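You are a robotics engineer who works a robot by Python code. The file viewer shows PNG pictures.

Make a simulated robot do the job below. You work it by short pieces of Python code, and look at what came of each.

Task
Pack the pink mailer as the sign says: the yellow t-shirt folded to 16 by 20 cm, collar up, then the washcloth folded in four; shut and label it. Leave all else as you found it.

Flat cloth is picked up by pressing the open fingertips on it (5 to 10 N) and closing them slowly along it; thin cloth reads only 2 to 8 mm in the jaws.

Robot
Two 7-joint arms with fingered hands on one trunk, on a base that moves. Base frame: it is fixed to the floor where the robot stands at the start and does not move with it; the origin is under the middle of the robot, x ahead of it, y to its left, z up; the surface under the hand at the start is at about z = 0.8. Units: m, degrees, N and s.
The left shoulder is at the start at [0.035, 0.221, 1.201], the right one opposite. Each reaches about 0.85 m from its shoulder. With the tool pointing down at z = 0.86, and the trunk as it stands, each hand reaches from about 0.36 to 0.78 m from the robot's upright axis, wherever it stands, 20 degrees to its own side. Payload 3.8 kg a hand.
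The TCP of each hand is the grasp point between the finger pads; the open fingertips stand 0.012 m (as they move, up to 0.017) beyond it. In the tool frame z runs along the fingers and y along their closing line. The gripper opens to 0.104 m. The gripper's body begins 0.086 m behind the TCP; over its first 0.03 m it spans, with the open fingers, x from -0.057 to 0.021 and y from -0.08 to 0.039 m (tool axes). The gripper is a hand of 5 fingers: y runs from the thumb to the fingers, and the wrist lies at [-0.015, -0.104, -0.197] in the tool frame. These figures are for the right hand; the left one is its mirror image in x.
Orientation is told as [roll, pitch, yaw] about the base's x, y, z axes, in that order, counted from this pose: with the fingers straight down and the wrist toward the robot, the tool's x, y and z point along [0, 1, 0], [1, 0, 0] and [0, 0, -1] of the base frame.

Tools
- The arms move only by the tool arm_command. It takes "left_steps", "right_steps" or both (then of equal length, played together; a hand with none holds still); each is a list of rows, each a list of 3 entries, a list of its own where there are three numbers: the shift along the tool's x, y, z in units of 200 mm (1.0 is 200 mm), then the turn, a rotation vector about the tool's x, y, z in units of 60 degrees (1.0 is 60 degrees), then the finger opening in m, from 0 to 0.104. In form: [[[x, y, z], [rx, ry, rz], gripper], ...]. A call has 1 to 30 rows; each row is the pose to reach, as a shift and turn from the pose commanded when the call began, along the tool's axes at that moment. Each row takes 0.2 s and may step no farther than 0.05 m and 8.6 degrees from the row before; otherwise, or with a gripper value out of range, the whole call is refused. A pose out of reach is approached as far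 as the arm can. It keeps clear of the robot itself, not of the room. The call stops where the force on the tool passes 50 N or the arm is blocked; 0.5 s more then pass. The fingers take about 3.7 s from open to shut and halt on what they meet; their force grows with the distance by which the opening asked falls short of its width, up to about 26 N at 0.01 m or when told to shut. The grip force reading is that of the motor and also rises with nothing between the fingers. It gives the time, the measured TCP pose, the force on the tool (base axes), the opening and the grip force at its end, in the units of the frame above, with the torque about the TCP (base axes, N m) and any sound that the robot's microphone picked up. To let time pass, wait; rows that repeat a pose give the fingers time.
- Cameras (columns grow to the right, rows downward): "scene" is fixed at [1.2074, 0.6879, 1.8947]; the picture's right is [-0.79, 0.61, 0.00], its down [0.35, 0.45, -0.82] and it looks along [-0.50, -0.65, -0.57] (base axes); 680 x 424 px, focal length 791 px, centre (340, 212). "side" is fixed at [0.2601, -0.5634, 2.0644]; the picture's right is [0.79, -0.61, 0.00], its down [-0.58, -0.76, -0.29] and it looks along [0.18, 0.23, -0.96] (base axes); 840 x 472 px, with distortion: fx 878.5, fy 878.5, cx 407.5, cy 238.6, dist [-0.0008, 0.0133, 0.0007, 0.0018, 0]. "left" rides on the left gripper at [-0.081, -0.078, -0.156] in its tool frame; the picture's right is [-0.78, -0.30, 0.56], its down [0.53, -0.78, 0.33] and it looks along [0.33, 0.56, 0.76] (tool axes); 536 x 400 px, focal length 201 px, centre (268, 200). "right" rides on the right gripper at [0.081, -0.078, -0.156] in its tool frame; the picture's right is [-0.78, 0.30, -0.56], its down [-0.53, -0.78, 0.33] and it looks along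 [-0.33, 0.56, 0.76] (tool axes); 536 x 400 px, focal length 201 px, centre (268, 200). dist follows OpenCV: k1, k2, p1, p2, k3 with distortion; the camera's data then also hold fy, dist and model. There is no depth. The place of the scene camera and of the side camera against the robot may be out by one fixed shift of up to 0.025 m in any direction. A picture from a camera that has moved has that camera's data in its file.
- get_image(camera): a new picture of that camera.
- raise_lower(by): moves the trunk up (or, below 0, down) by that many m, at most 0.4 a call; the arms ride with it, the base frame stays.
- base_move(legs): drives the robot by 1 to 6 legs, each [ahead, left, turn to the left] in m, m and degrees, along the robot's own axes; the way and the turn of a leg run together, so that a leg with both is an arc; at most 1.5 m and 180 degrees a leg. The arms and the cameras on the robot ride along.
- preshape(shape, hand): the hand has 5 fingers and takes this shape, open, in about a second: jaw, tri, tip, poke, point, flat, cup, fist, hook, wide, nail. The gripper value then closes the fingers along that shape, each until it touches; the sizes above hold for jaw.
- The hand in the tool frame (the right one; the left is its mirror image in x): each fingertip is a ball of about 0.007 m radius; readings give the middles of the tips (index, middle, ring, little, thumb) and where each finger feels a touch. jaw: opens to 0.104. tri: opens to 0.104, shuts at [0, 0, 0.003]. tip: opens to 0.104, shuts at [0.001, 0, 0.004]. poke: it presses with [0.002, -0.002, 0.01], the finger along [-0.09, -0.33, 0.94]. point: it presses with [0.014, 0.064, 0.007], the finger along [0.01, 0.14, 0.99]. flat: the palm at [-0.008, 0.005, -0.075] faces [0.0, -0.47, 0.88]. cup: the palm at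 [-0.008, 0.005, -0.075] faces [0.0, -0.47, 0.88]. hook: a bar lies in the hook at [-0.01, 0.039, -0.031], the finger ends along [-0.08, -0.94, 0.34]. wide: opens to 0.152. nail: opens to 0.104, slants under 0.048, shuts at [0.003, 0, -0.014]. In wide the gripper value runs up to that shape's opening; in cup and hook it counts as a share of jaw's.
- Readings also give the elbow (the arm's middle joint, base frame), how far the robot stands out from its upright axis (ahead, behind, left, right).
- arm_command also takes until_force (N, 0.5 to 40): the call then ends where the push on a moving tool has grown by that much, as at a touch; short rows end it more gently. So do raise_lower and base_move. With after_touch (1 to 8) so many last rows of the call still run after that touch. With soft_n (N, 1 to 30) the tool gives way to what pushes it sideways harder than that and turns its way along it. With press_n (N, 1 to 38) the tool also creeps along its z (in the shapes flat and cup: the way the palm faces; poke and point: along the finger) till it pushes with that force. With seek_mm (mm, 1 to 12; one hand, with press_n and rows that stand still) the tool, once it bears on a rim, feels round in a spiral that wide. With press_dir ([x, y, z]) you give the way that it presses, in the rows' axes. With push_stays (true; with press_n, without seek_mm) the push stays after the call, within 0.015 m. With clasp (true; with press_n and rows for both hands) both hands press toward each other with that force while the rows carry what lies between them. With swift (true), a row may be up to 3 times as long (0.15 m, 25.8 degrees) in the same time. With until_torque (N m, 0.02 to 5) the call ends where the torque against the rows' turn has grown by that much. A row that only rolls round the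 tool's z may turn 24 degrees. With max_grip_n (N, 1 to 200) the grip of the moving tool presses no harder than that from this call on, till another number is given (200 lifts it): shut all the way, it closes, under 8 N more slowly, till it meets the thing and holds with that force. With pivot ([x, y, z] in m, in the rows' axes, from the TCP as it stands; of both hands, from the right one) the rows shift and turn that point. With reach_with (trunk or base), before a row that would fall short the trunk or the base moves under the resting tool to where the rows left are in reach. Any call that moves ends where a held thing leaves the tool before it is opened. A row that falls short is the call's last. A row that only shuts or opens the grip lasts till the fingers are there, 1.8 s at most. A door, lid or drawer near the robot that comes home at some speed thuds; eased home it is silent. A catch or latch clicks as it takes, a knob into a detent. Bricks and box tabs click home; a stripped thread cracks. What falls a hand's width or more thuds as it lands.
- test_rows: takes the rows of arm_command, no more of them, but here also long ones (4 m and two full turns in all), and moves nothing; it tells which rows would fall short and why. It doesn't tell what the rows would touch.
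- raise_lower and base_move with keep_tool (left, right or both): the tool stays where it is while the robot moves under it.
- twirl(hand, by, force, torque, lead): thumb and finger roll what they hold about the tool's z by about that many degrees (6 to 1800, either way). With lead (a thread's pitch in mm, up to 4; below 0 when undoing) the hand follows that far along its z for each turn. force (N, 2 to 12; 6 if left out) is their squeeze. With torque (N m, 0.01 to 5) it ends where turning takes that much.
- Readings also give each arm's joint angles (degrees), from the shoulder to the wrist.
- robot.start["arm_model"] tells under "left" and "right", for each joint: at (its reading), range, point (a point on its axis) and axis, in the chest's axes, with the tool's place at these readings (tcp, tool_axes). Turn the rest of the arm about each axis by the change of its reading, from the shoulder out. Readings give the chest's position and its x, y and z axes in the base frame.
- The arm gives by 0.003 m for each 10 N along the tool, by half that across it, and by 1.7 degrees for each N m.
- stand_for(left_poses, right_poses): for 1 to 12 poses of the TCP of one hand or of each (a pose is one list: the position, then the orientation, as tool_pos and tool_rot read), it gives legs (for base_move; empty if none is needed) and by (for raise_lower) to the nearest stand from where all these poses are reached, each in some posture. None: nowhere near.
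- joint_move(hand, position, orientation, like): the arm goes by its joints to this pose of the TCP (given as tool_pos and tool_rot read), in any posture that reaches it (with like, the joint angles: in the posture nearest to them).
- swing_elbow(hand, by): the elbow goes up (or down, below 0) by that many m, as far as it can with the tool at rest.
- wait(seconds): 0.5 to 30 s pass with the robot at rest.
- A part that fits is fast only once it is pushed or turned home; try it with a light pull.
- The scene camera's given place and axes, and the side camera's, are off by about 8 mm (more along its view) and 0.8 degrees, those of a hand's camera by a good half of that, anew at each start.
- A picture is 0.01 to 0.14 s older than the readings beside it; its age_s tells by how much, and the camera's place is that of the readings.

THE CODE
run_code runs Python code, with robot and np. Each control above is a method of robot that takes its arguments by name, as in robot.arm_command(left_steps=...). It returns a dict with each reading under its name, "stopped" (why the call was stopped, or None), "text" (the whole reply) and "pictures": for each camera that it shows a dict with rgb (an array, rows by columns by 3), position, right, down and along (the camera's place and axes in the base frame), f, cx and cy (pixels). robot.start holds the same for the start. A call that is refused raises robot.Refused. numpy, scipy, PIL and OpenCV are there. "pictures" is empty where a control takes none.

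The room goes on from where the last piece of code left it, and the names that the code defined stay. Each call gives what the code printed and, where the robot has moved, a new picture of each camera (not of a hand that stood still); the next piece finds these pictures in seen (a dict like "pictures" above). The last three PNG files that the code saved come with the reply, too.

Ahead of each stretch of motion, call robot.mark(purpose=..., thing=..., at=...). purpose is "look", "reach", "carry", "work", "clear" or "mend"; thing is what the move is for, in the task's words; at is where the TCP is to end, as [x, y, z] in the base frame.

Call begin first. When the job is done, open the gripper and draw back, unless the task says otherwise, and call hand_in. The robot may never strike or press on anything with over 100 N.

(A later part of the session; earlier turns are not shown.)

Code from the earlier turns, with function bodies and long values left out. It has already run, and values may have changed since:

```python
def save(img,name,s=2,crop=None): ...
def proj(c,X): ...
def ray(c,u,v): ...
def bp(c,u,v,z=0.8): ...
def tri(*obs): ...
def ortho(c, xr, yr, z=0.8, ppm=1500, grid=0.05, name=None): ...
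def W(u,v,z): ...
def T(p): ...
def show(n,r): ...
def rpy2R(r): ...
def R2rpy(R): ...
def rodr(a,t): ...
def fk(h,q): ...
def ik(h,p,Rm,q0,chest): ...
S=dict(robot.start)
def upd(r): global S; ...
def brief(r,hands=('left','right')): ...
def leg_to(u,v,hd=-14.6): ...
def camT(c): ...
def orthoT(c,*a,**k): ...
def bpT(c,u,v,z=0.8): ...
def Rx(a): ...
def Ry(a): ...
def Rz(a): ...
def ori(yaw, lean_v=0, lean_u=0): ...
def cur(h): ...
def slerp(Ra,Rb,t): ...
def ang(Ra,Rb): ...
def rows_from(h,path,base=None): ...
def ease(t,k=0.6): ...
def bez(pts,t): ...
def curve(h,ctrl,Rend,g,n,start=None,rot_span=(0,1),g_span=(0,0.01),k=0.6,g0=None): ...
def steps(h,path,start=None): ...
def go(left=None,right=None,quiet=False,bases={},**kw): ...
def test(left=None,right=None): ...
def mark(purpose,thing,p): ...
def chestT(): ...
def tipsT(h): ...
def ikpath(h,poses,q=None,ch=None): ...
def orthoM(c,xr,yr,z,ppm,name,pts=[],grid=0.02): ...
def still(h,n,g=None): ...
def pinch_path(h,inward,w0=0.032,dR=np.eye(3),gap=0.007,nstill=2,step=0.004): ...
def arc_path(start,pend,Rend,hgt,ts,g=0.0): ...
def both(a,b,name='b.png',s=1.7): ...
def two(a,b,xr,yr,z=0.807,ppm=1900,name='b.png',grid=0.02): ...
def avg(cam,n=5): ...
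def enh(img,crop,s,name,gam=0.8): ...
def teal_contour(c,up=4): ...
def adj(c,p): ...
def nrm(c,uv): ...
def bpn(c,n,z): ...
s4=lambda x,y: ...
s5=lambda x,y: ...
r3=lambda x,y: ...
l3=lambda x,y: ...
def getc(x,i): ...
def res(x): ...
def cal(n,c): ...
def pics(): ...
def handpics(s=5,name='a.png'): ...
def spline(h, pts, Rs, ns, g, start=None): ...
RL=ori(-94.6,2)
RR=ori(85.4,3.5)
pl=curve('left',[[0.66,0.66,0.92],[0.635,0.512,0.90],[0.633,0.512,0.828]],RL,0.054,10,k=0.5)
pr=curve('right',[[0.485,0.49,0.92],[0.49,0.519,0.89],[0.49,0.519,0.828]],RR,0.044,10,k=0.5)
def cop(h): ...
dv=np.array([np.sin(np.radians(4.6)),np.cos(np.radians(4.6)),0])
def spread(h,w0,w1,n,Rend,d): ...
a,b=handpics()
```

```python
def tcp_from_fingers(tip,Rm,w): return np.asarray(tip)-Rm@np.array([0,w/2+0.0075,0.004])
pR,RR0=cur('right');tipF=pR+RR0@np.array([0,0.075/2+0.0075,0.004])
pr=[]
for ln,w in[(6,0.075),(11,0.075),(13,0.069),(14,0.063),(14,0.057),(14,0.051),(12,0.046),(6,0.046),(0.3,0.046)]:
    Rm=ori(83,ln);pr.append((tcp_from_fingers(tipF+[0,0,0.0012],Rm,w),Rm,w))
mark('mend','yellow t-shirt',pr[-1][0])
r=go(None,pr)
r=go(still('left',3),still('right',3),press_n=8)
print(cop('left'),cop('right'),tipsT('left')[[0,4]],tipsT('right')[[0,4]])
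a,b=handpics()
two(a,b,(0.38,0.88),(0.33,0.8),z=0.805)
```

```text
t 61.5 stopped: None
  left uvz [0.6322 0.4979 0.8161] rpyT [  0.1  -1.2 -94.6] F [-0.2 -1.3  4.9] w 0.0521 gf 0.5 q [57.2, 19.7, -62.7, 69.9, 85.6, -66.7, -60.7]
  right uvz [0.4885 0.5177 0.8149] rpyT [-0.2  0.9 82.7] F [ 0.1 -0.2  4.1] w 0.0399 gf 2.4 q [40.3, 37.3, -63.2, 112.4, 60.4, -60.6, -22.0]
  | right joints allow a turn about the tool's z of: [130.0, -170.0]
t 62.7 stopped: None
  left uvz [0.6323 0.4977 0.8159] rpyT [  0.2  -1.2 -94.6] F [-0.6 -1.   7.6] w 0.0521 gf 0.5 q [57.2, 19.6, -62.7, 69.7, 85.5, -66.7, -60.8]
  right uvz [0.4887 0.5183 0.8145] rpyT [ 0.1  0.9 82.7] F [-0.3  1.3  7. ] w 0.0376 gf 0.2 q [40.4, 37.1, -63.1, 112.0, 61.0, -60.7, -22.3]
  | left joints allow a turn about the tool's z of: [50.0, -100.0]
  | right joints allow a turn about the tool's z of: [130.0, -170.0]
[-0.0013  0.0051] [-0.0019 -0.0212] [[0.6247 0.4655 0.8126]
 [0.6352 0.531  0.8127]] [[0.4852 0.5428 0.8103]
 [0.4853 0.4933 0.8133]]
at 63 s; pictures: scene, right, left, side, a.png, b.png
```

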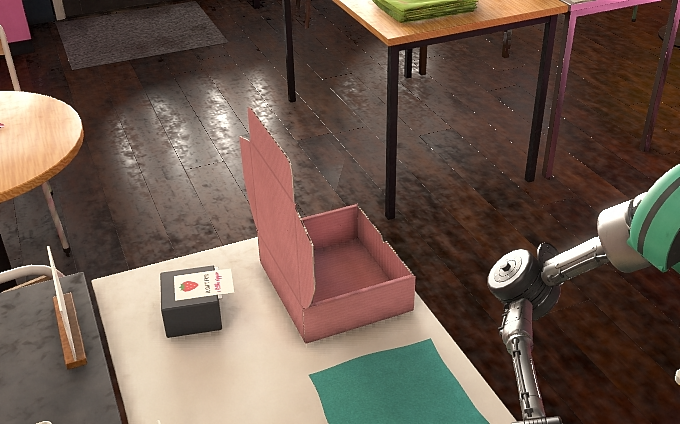

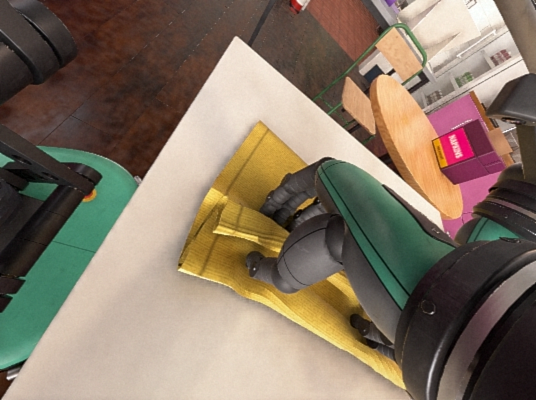

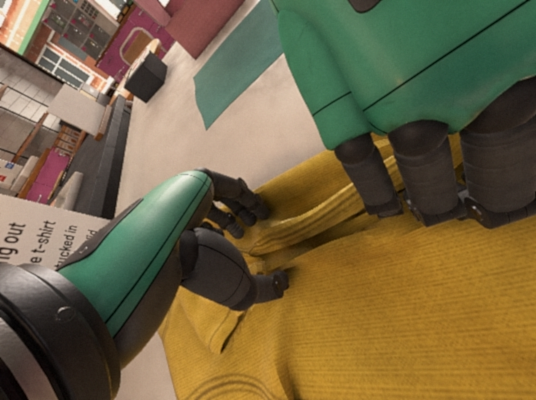

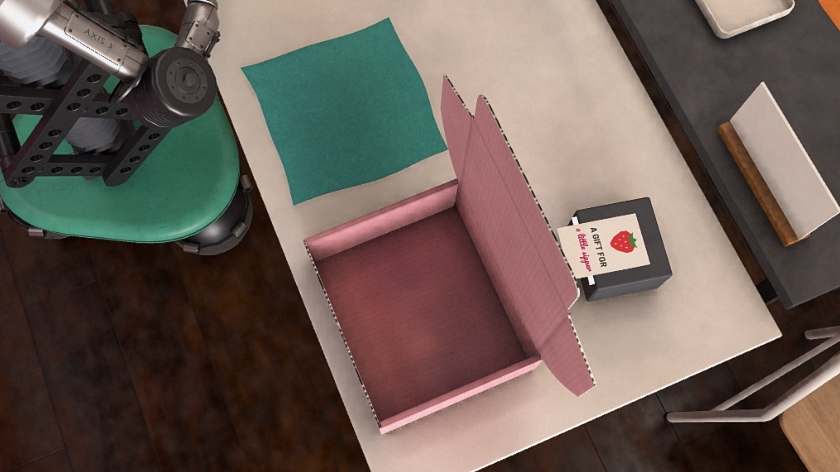

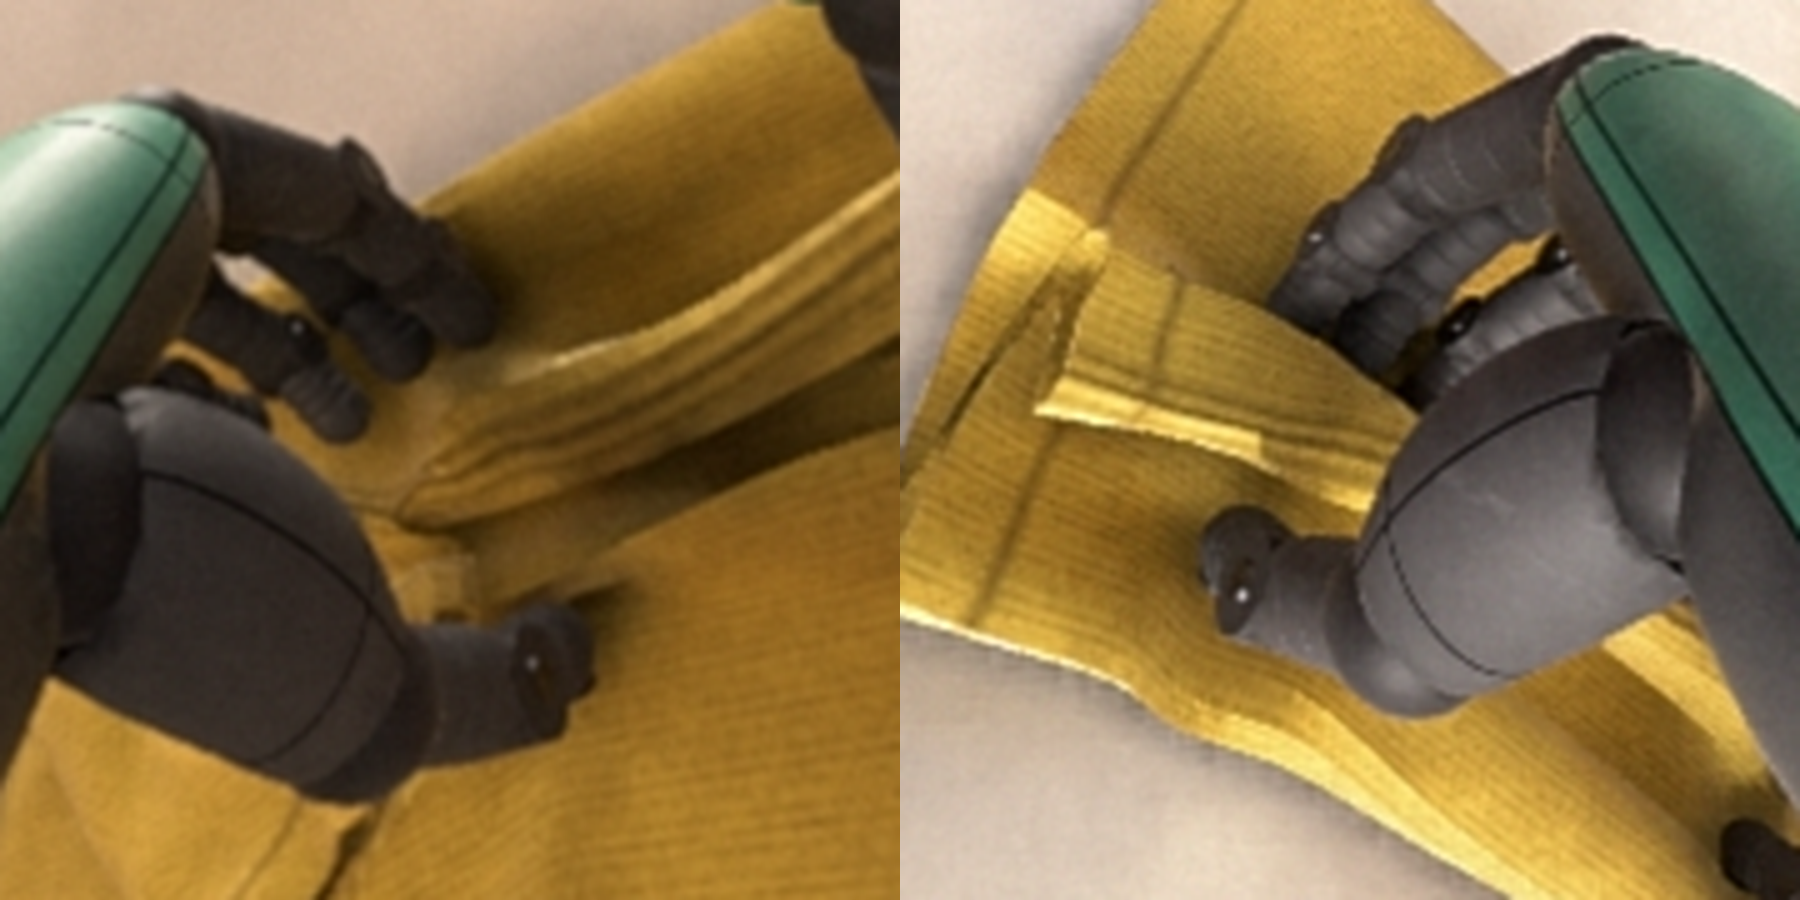

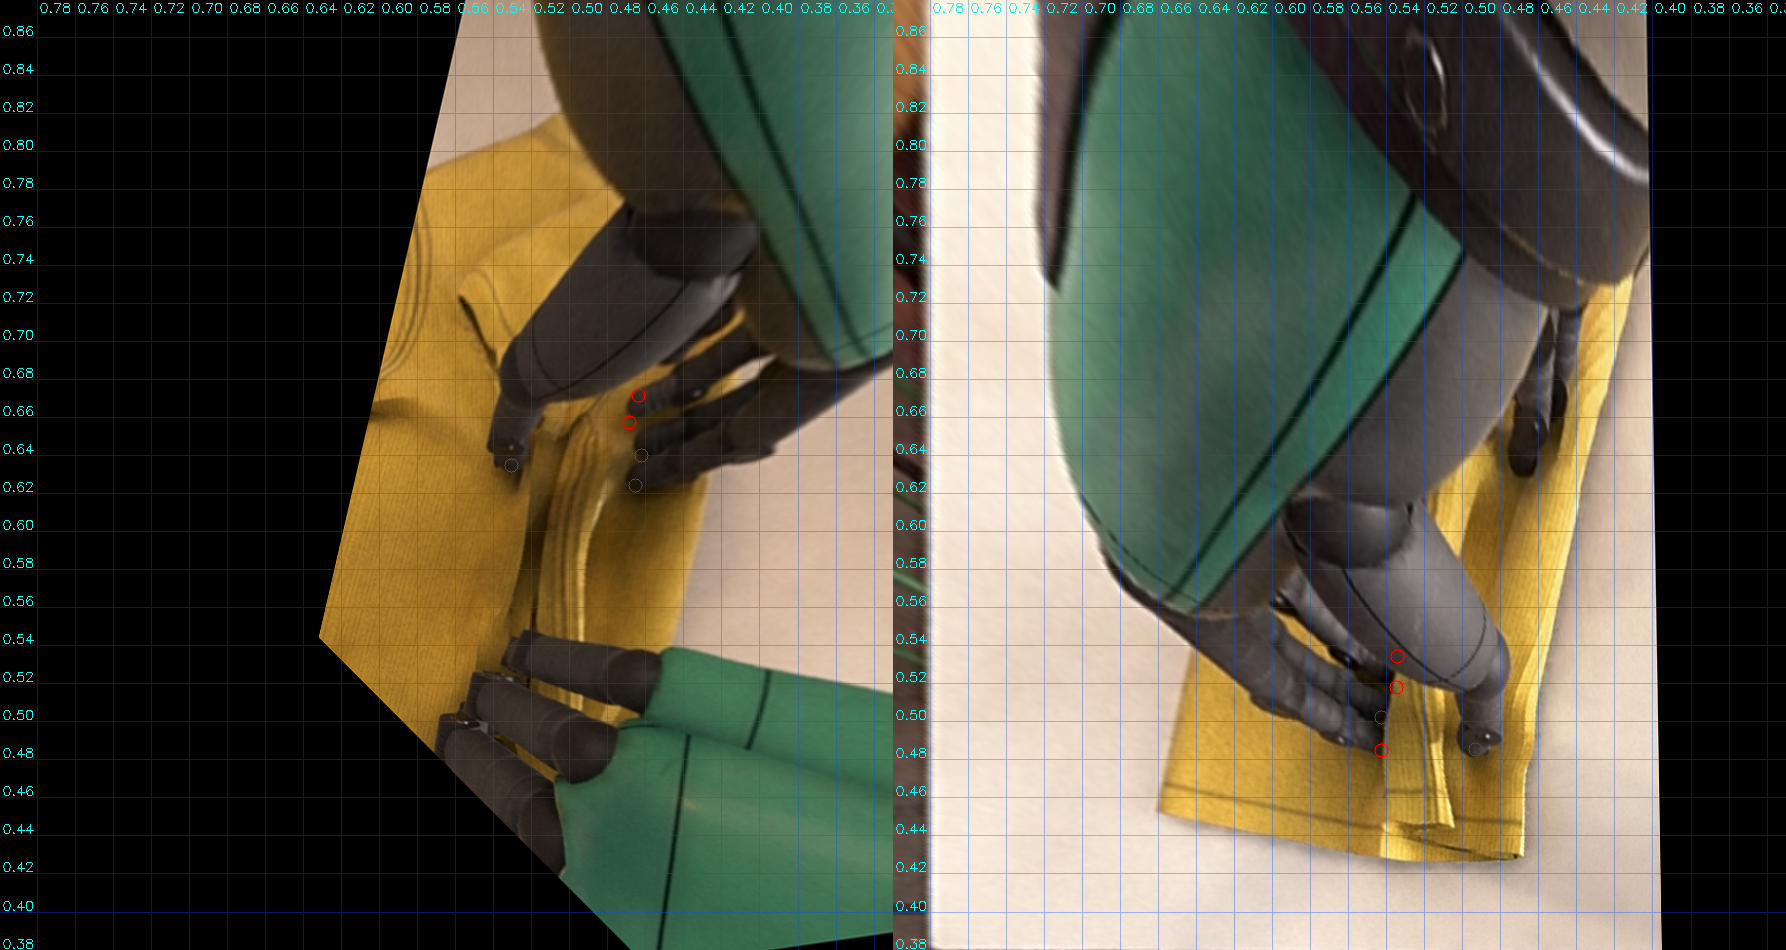

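```python
dv=np.array([np.sin(np.radians(6)),np.cos(np.radians(6)),0])
mark('mend','yellow t-shirt',[0.486,0.487,0.816])
lnL,lnR=1.3,1.7
r=go(spread('left',0.052,0.078,6,ori(-94.6,lnL),-dv),spread('right',0.038,0.07,6,ori(82.7,lnR-0.3),-dv),press_n=8)
cl,cr=cop('left'),cop('right');print(cl,cr)
wl,wr=S['left_gripper_width'],S['right_gripper_width']
def newlean(ln,c,w):
    hs=w/2+0.0075;err=np.clip(0.2-c[1]/hs,-0.8,0.8)/2
    dz=np.radians(ln)*2*hs+0.004*err
    return np.degrees(dz/0.119)
lnL2,lnR2=newlean(lnL,cl,wl),newlean(lnR-0.3,cr,wr);print(lnL2,lnR2)
r=go(spread('left',max(wl,0.078),0.104,6,ori(-94.6,lnL2),-dv),spread('right',max(wr,0.07),0.104,6,ori(82.7,lnR2),-dv),press_n=8)
print(cop('left'),cop('right'),tipsT('left')[[0,4]],tipsT('right')[[0,4]])
pL,RL=cur('left');pR,RR=cur('right')
pl=spline('left',[pL+[0,0,0.012],pL+[0.003,0.02,0.05],[0.64,0.60,0.90]],[RL,RL,ori(-96,0,-4)],[1,2,3],[0.104,0.104,0.09])
pr=spline('right',[pR+[0,0,0.012],pR+[0,0.003,0.05],[0.49,0.51,0.91]],[RR,RR,RR],[1,2,3],[0.104,0.104,0.09])
mark('clear','yellow t-shirt',pl[-1][0])
r=go(pl,pr)
a,b=pics()
two(a,b,(0.38,0.88),(0.33,0.8),z=0.805)
both(a,b,'a.png')
```

```text
t 64.6 stopped: None
  left uvz [0.6313 0.4857 0.8153] rpyT [  0.3  -1.3 -94.6] F [-0.9  1.   7.9] w 0.0844 gf 11.4 q [57.3, 18.1, -63.0, 69.1, 84.7, -66.2, -60.0]
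  right uvz [0.4871 0.5027 0.8136] rpyT [-0.1  0.6 82.7] F [0.5 0.1 6.1] w 0.0783 gf 12.0 q [39.3, 40.1, -62.3, 113.6, 62.2, -59.6, -23.7]
  | left joints allow a turn about the tool's z of: [50.0, -100.0]
  | right joints allow a turn about the tool's z of: [130.0, -170.0]
[ 0.008  -0.0058] [0.0168 0.0332]
1.3899649889265429 0.6055935044977204
t 66.4 stopped: None
  left uvz [0.6303 0.4757 0.8132] rpyT [  0.1  -1.4 -94.7] F [-0.7  1.4  3.4] w 0.0958 gf 0.0 q [57.3, 16.8, -63.3, 68.3, 84.3, -65.8, -59.6]
  right uvz [0.4871 0.4888 0.8127] rpyT [-0.1  0.7 82.4] F [ 0.7 -2.5  4.3] w 0.0973 gf 0.2 q [38.6, 42.6, -61.6, 114.7, 63.4, -58.9, -24.8]
  | left joints allow a turn about the tool's z of: [40.0, -110.0]
  | right joints allow a turn about the tool's z of: [140.0, -170.0]
[-0.001  -0.0428] [0.0333 0.0567] [[0.6191 0.4121 0.8138]
 [0.6347 0.5414 0.8119]] [[0.4889 0.5474 0.8102]
 [0.479  0.4304 0.8125]]
t 68.3 stopped: None
  left uvz [0.6402 0.6001 0.8988] rpyT [  3.6   0.9 -96. ] F [ 0.2 -0.5  0.3] w 0.0923 gf 0.2 q [60.4, 35.7, -56.5, 84.0, 90.7, -75.8, -61.5]
  right uvz [0.4892 0.5107 0.9086] rpyT [ 0.   1.2 82.7] F [-0.7  0.2  0.2] w 0.0908 gf 0.1 q [47.8, 38.9, -57.4, 121.2, 67.6, -71.4, -15.0]
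  | left joints allow a turn about the tool's z of: [120.0, -210.0]
  | right joints allow a turn about the tool's z of: [90.0, -180.0]
at 68 s; pictures: scene, right, left, side, b.png, a.png
```

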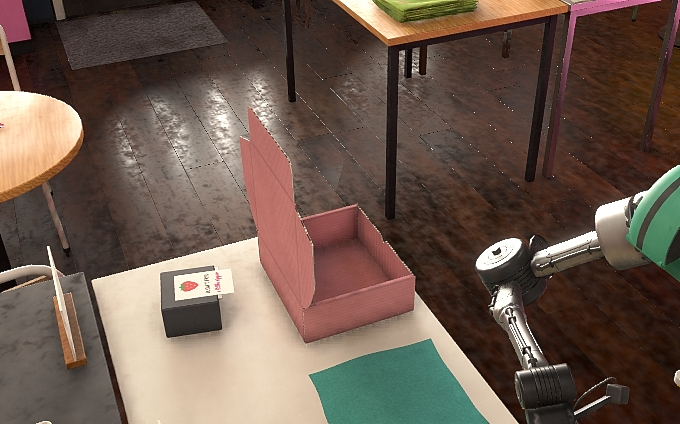

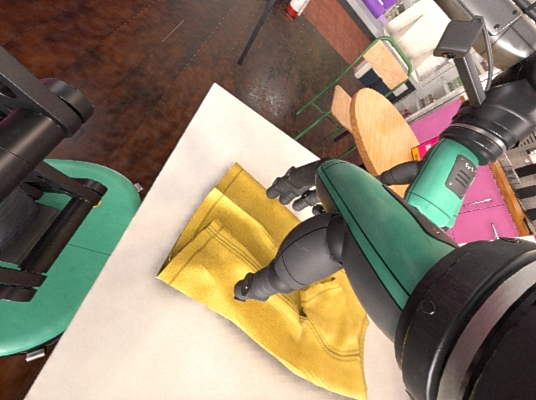

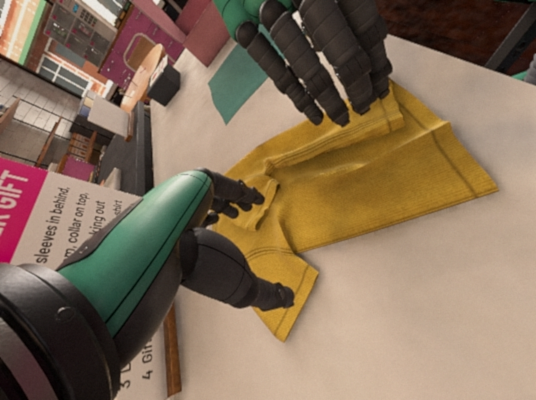

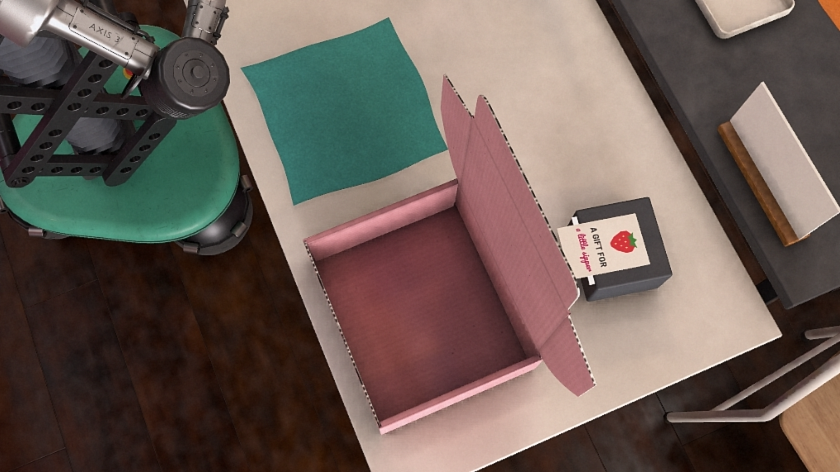

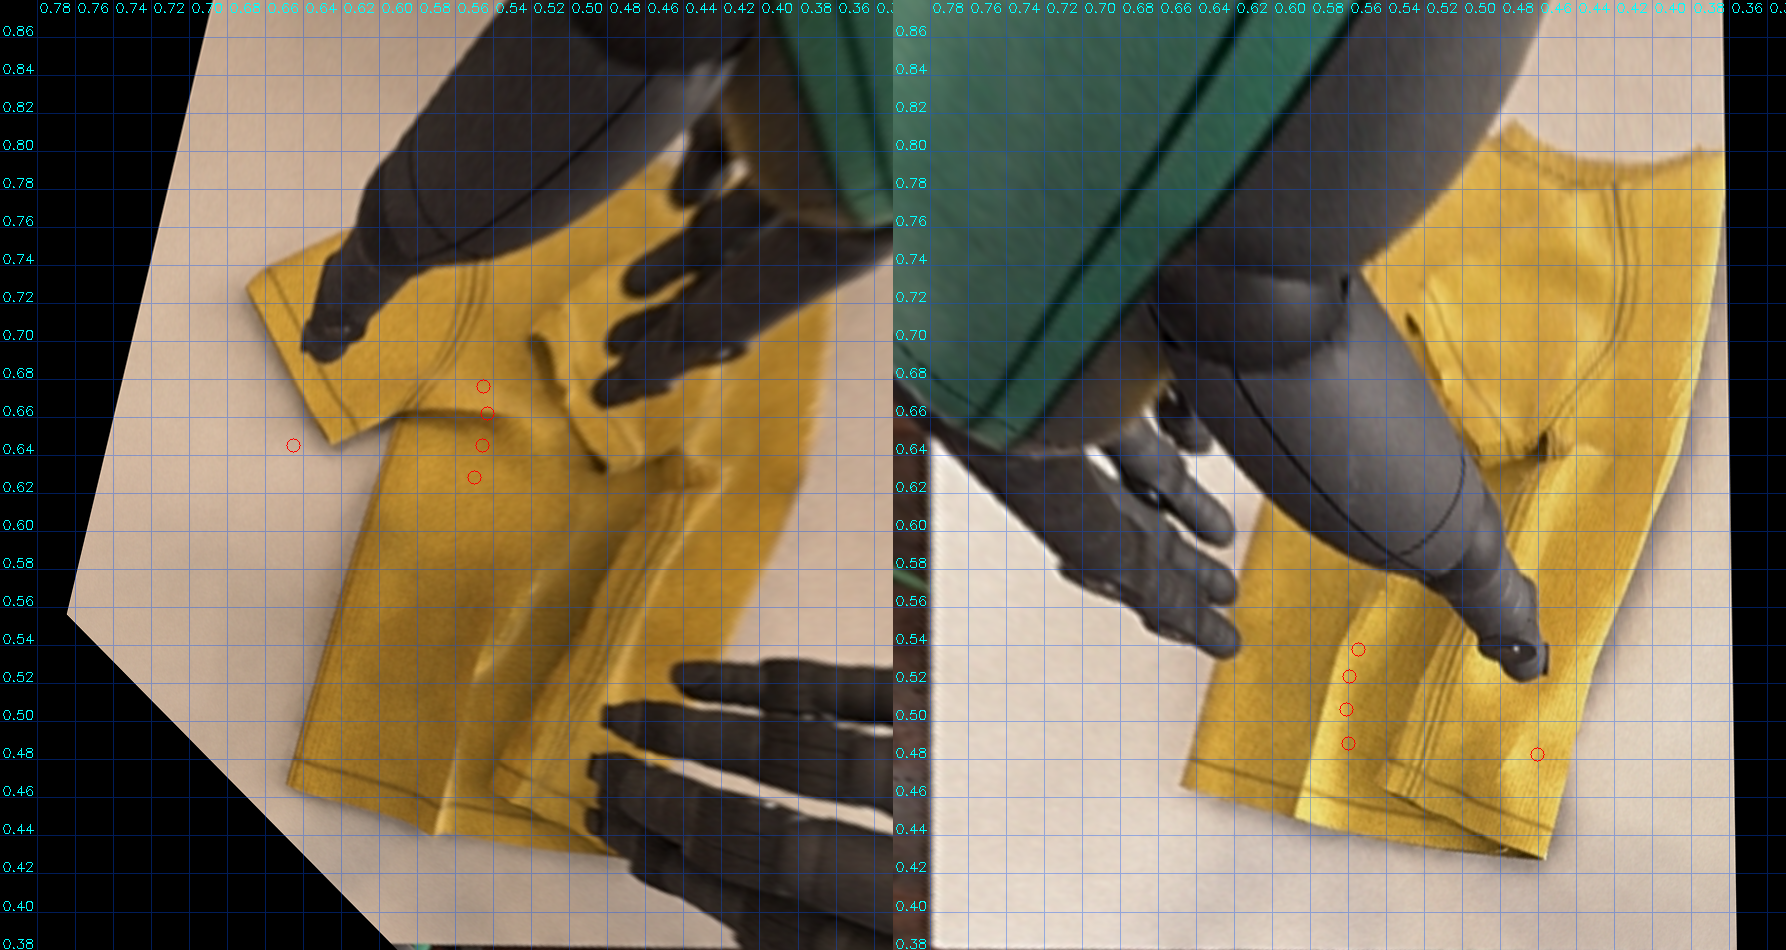

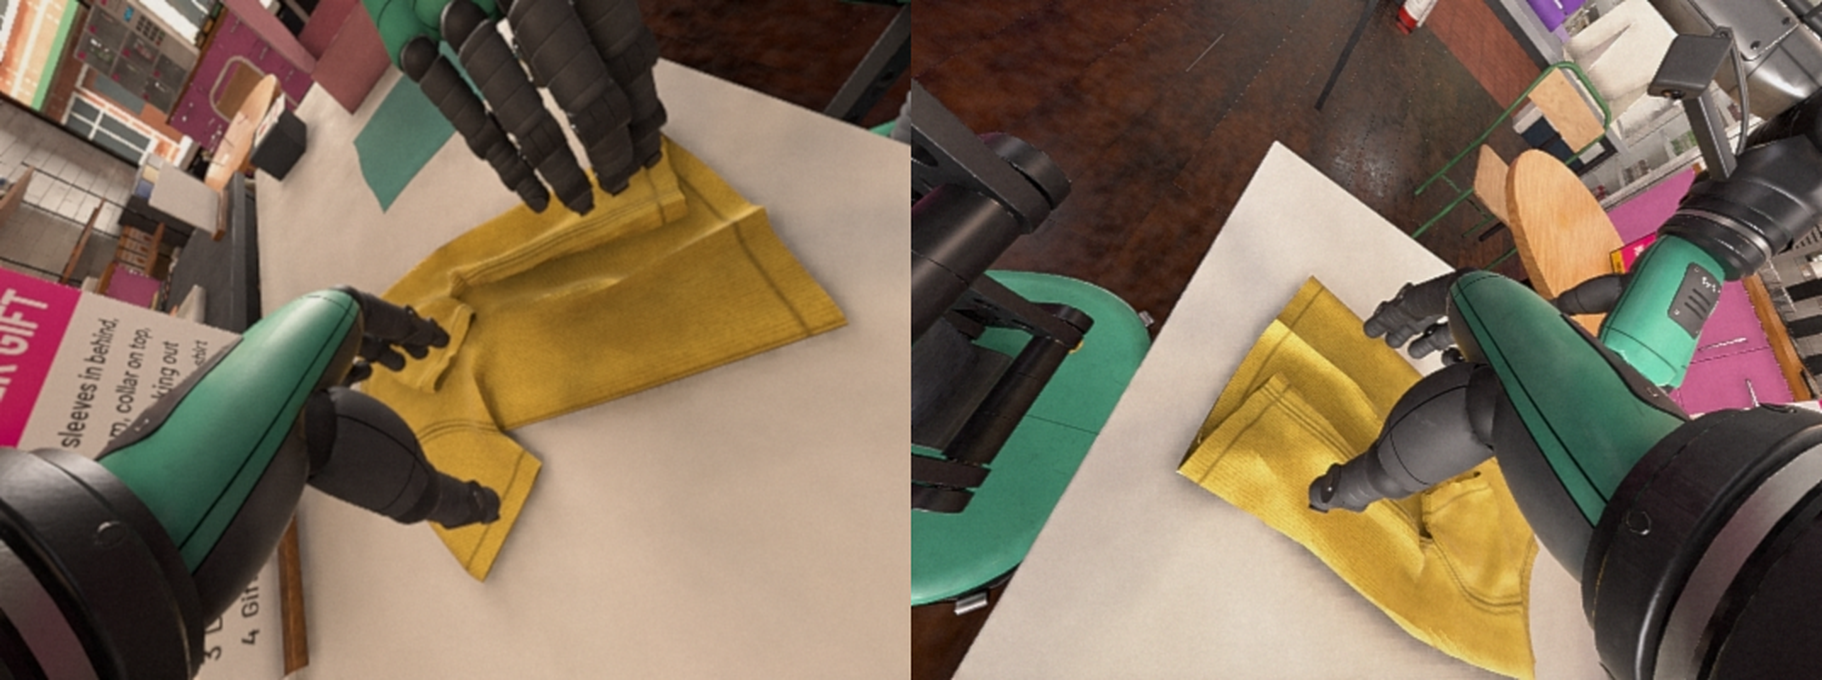

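```python
def rigid(p,src,dst,a):
    c,s=np.cos(np.radians(a)),np.sin(np.radians(a));d=np.array(p[:2])-src
    return np.r_[np.array(dst)+[c*d[0]-s*d[1],s*d[0]+c*d[1]],p[2]]
pL0=np.array([0.706,0.512,0.826]);pR0=np.array([0.488,0.541,0.826])
RL=ori(-96,0.6,-8);RR=ori(78,-0.7)
pl=curve('left',[[0.70,0.52,0.89],pL0],RL,0.09,6)
pr=curve('right',[[0.488,0.541,0.88],pR0],RR,0.086,6)
mark('mend','yellow t-shirt',pL0)
r=go(pl,pr,quiet=True)
r=go(still('left',6),still('right',6),press_n=5)
print(cop('left'),cop('right'))
pL,RL=cur('left');pR,RR=cur('right')
eL=rigid(pL,[0.816,0.473],[0.84,0.55],6);eR=rigid(pR,[0.467,0.648],[0.44,0.646],12);print(eL,eR)
n=9
pl=[(pL+(eL-pL)*ease(i/n),Rz(6*ease(i/n))@RL,0.09) for i in range(1,n+1)]
pr=[(pR+(eR-pR)*ease(i/n),Rz(12*ease(i/n))@RR,0.086+0.004*min(3,max(0,i-5))) for i in range(1,n+1)]
mark('mend','yellow t-shirt',eL)
r=go(pl,pr,press_n=5)
print(cop('left'),cop('right'))
pL,RL=cur('left');pR,RR=cur('right')
pl=spline('left',[pL+[0,0,0.012],pL+[-0.003,0.02,0.045],[0.72,0.68,0.885]],[RL,RL,ori(-90,0,-6)],[1,2,6],[0.09,0.085,0.055])
pr=spline('right',[pR+[0,0,0.012],pR+[0.005,0.005,0.045],[0.50,0.59,0.905]],[RR,RR,ori(90)],[1,2,6],[0.098,0.092,0.06])
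mark('reach','yellow t-shirt',pl[-1][0])
r=go(pl,pr)
a,b=pics()
two(a,b,(0.38,0.88),(0.33,0.8),z=0.805)
both(a,b,'a.png')
```

```text
t 71.8 stopped: None
  left uvz [0.7076 0.5117 0.816 ] rpyT [  8.2  -0.2 -96. ] F [-0.2  0.1  2.9] w 0.0885 gf 0.1 q [62.0, 12.2, -59.3, 51.7, 84.6, -65.4, -76.0]
  right uvz [0.4875 0.5418 0.8147] rpyT [-0.1 -0.5 78.4] F [0.5 0.3 4. ] w 0.0844 gf 0.1 q [39.6, 34.3, -63.9, 112.6, 54.7, -59.6, -14.6]
  | left joints allow a turn about the tool's z of: [20.0, -180.0]
  | right joints allow a turn about the tool's z of: [130.0, -180.0]
[-0.0132 -0.0177] [-0.0141 -0.045 ]
[0.7281 0.5771 0.816 ] [0.4821 0.5464 0.8147]
t 74.1 stopped: None
  left uvz [0.7278 0.5757 0.8158] rpyT [  7.9  -0.5 -90. ] F [-1.3 -1.5  4.4] w 0.0893 gf 0.0 q [61.3, 17.6, -55.7, 51.0, 85.6, -65.8, -77.0]
  right uvz [0.4818 0.5463 0.8142] rpyT [-0.1 -0.5 90.1] F [0.3 0.7 3.2] w 0.0958 gf 0.1 q [42.6, 32.8, -65.3, 108.9, 64.5, -61.3, -28.8]
  | left joints allow a turn about the tool's z of: [20.0, -180.0]
  | right joints allow a turn about the tool's z of: [140.0, -170.0]
[-0.0035 -0.0315] [-0.0033 -0.0493]
t 76.6 stopped: None
  left uvz [0.7205 0.6809 0.8833] rpyT [  6.2   0.5 -89.9] F [ 0.1 -0.1  0.2] w 0.0555 gf 0.1 q [62.8, 31.1, -49.9, 60.6, 89.2, -77.8, -76.6]
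  right uvz [0.5007 0.589  0.9041] rpyT [ 0.3 -0.1 90.1] F [ 0.4  0.1 -0.1] w 0.0722 gf 0.0 q [52.7, 24.0, -62.3, 108.1, 67.6, -71.8, -20.3]
  | left joints allow a turn about the tool's z of: [40.0, -180.0]
  | right joints allow a turn about the tool's z of: [100.0, -160.0]
at 77 s; pictures: scene, right, left, side, b.png, a.png
```

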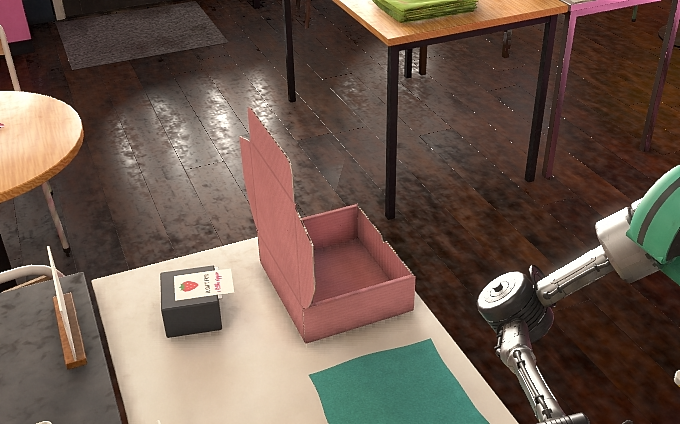

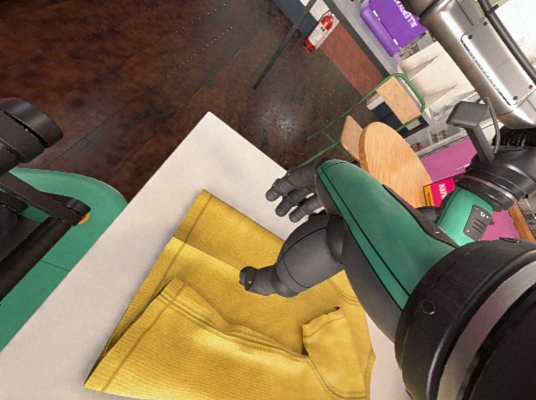

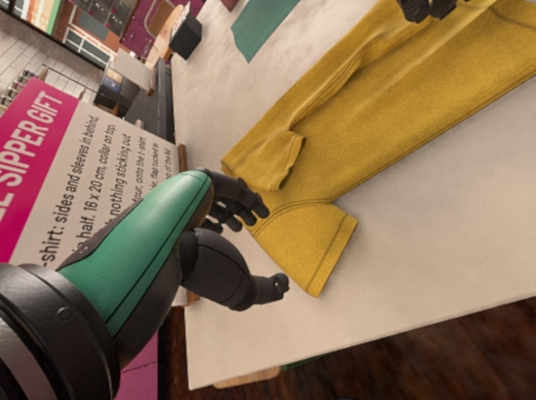

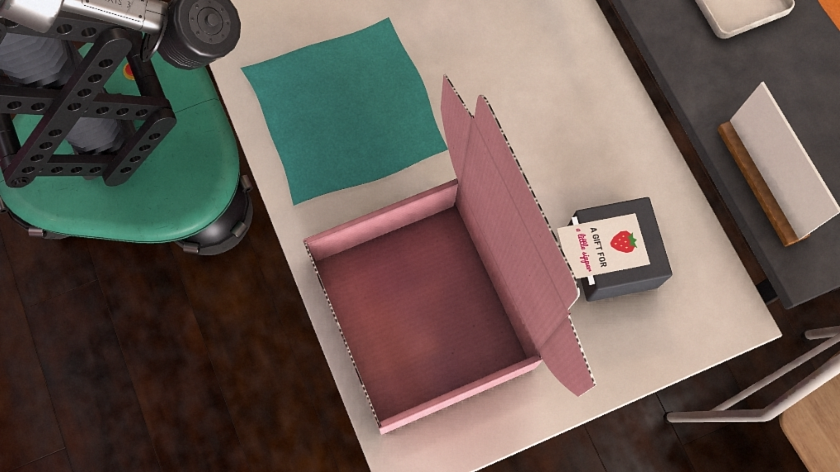

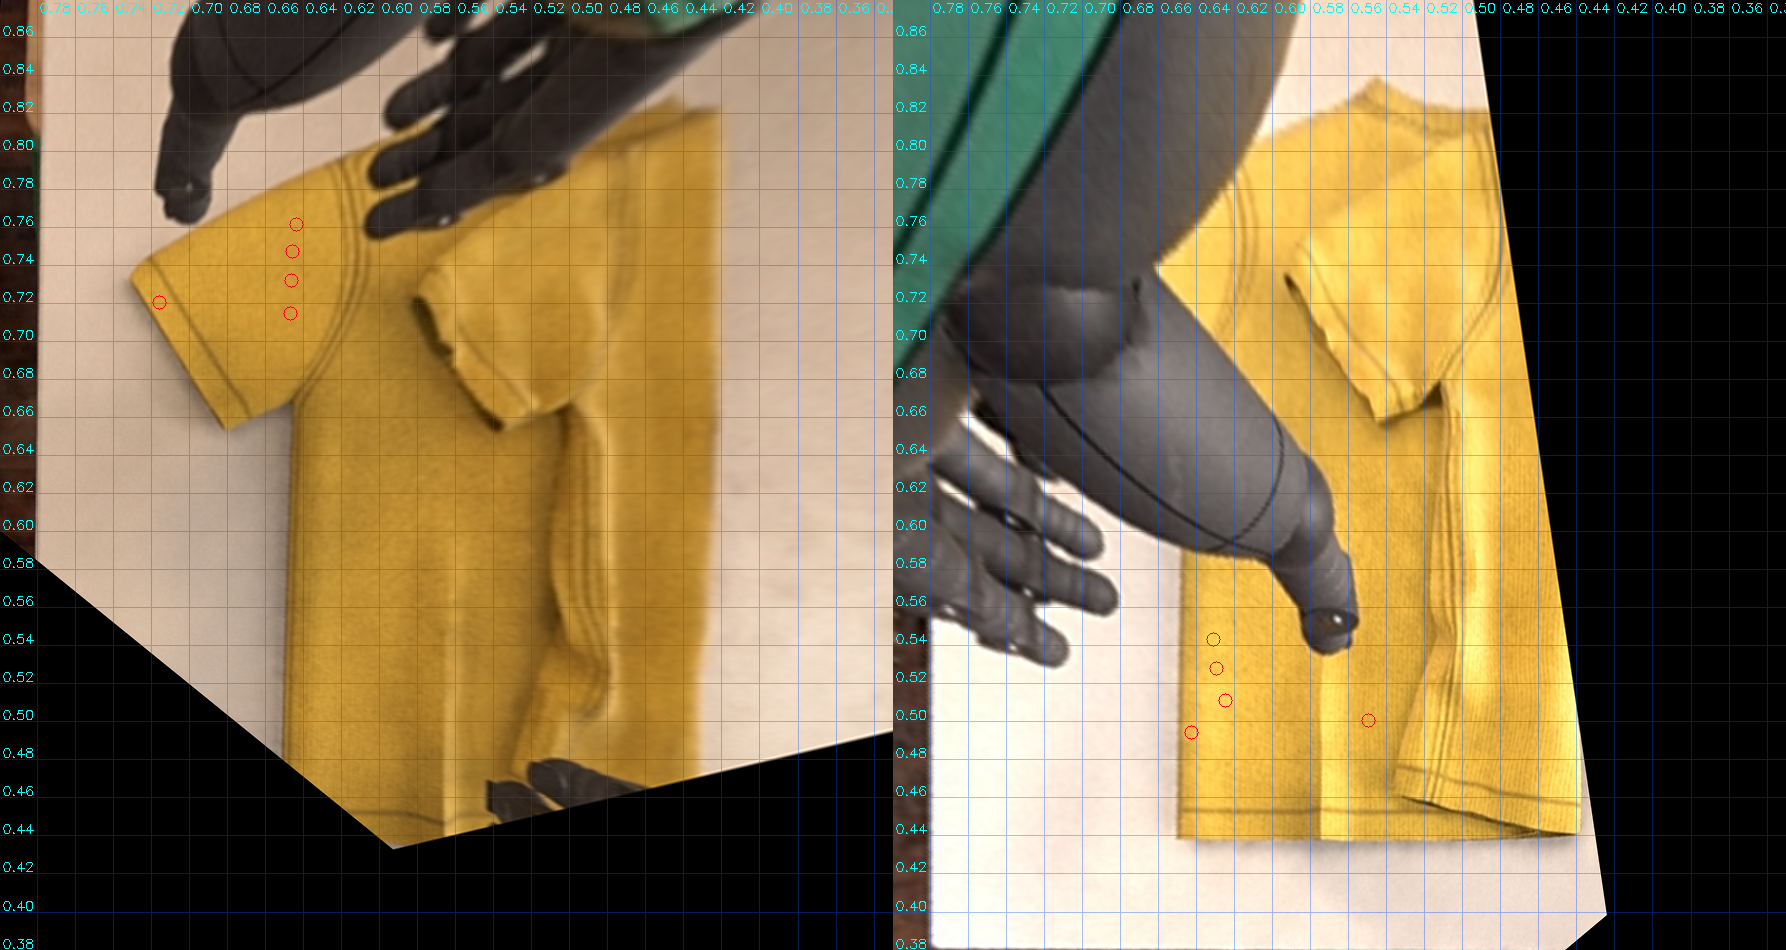

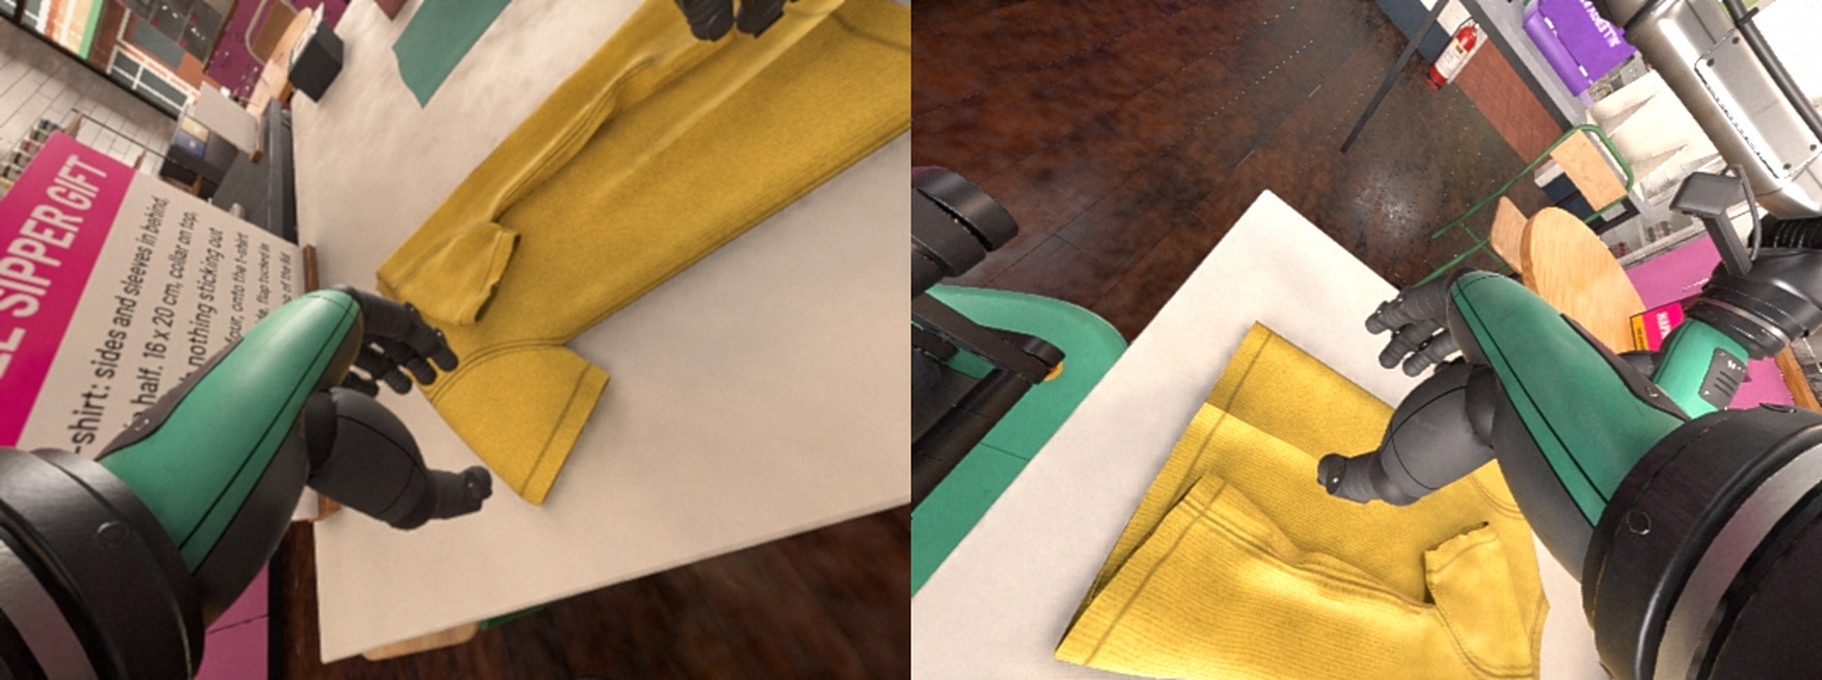

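```python
print(S['right_fingertips'])
RL=ori(-90,-0.7,-4)
pl=curve('left',[[0.716,0.69,0.87],[0.7145,0.6895,0.823]],RL,0.031,7)
pr=curve('right',[[0.505,0.62,0.90],[0.51,0.635,0.875]],ori(90),0.05,7)
mark('reach','yellow t-shirt',[0.715,0.69,0.815])
r=go(pl,pr)
r=go(still('left',5),None,press_n=7)
print(cop('left'),tipsT('left')[[0,1,4]])
a,b=handpics()
```

```text
[[0.0059, 0.054, 0.0034], [-0.0107, 0.0357, 0.0045], [-0.0275, 0.0409, -0.0008], [-0.043, 0.042, -0.0119], [0.0002, -0.0391, 0.0032]]
t 78.8 stopped: None
  left uvz [0.7145 0.6895 0.8224] rpyT [  4.2   0.8 -89.9] F [ 0.2 -0.1  0.2] w 0.0315 gf 0.1 q [60.3, 28.4, -51.9, 52.4, 89.9, -74.8, -83.1]
  right uvz [0.5101 0.636  0.8741] rpyT [-0.2 -0.2 90.1] F [0.4 0.6 0. ] w 0.0494 gf 0.1 q [52.7, 15.7, -66.0, 98.4, 63.3, -68.1, -21.5]
  | left joints allow a turn about the tool's z of: [20.0, -210.0]
  | right joints allow a turn about the tool's z of: [110.0, -120.0]
t 80.0 stopped: None
  left uvz [0.7144 0.6889 0.8152] rpyT [  4.3   0.5 -90. ] F [-0.9 -0.2  5.5] w 0.0319 gf 0.1 q [60.0, 27.5, -51.7, 50.6, 90.0, -74.4, -84.6]
  right uvz [0.5092 0.6354 0.8747] rpyT [-0.3 -0.3 90.1] F [0.3 0.6 0. ] w 0.0494 gf 0.0 q [52.7, 15.8, -66.0, 98.5, 63.3, -68.1, -21.5]
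  | left joints allow a turn about the tool's z of: [20.0, -140.0]
[-0.0066 -0.0036] [[0.709  0.667  0.8109]
 [0.7261 0.6669 0.8118]
 [0.7141 0.7123 0.812 ]]
at 80 s; pictures: scene, right, left, side, a.png
```

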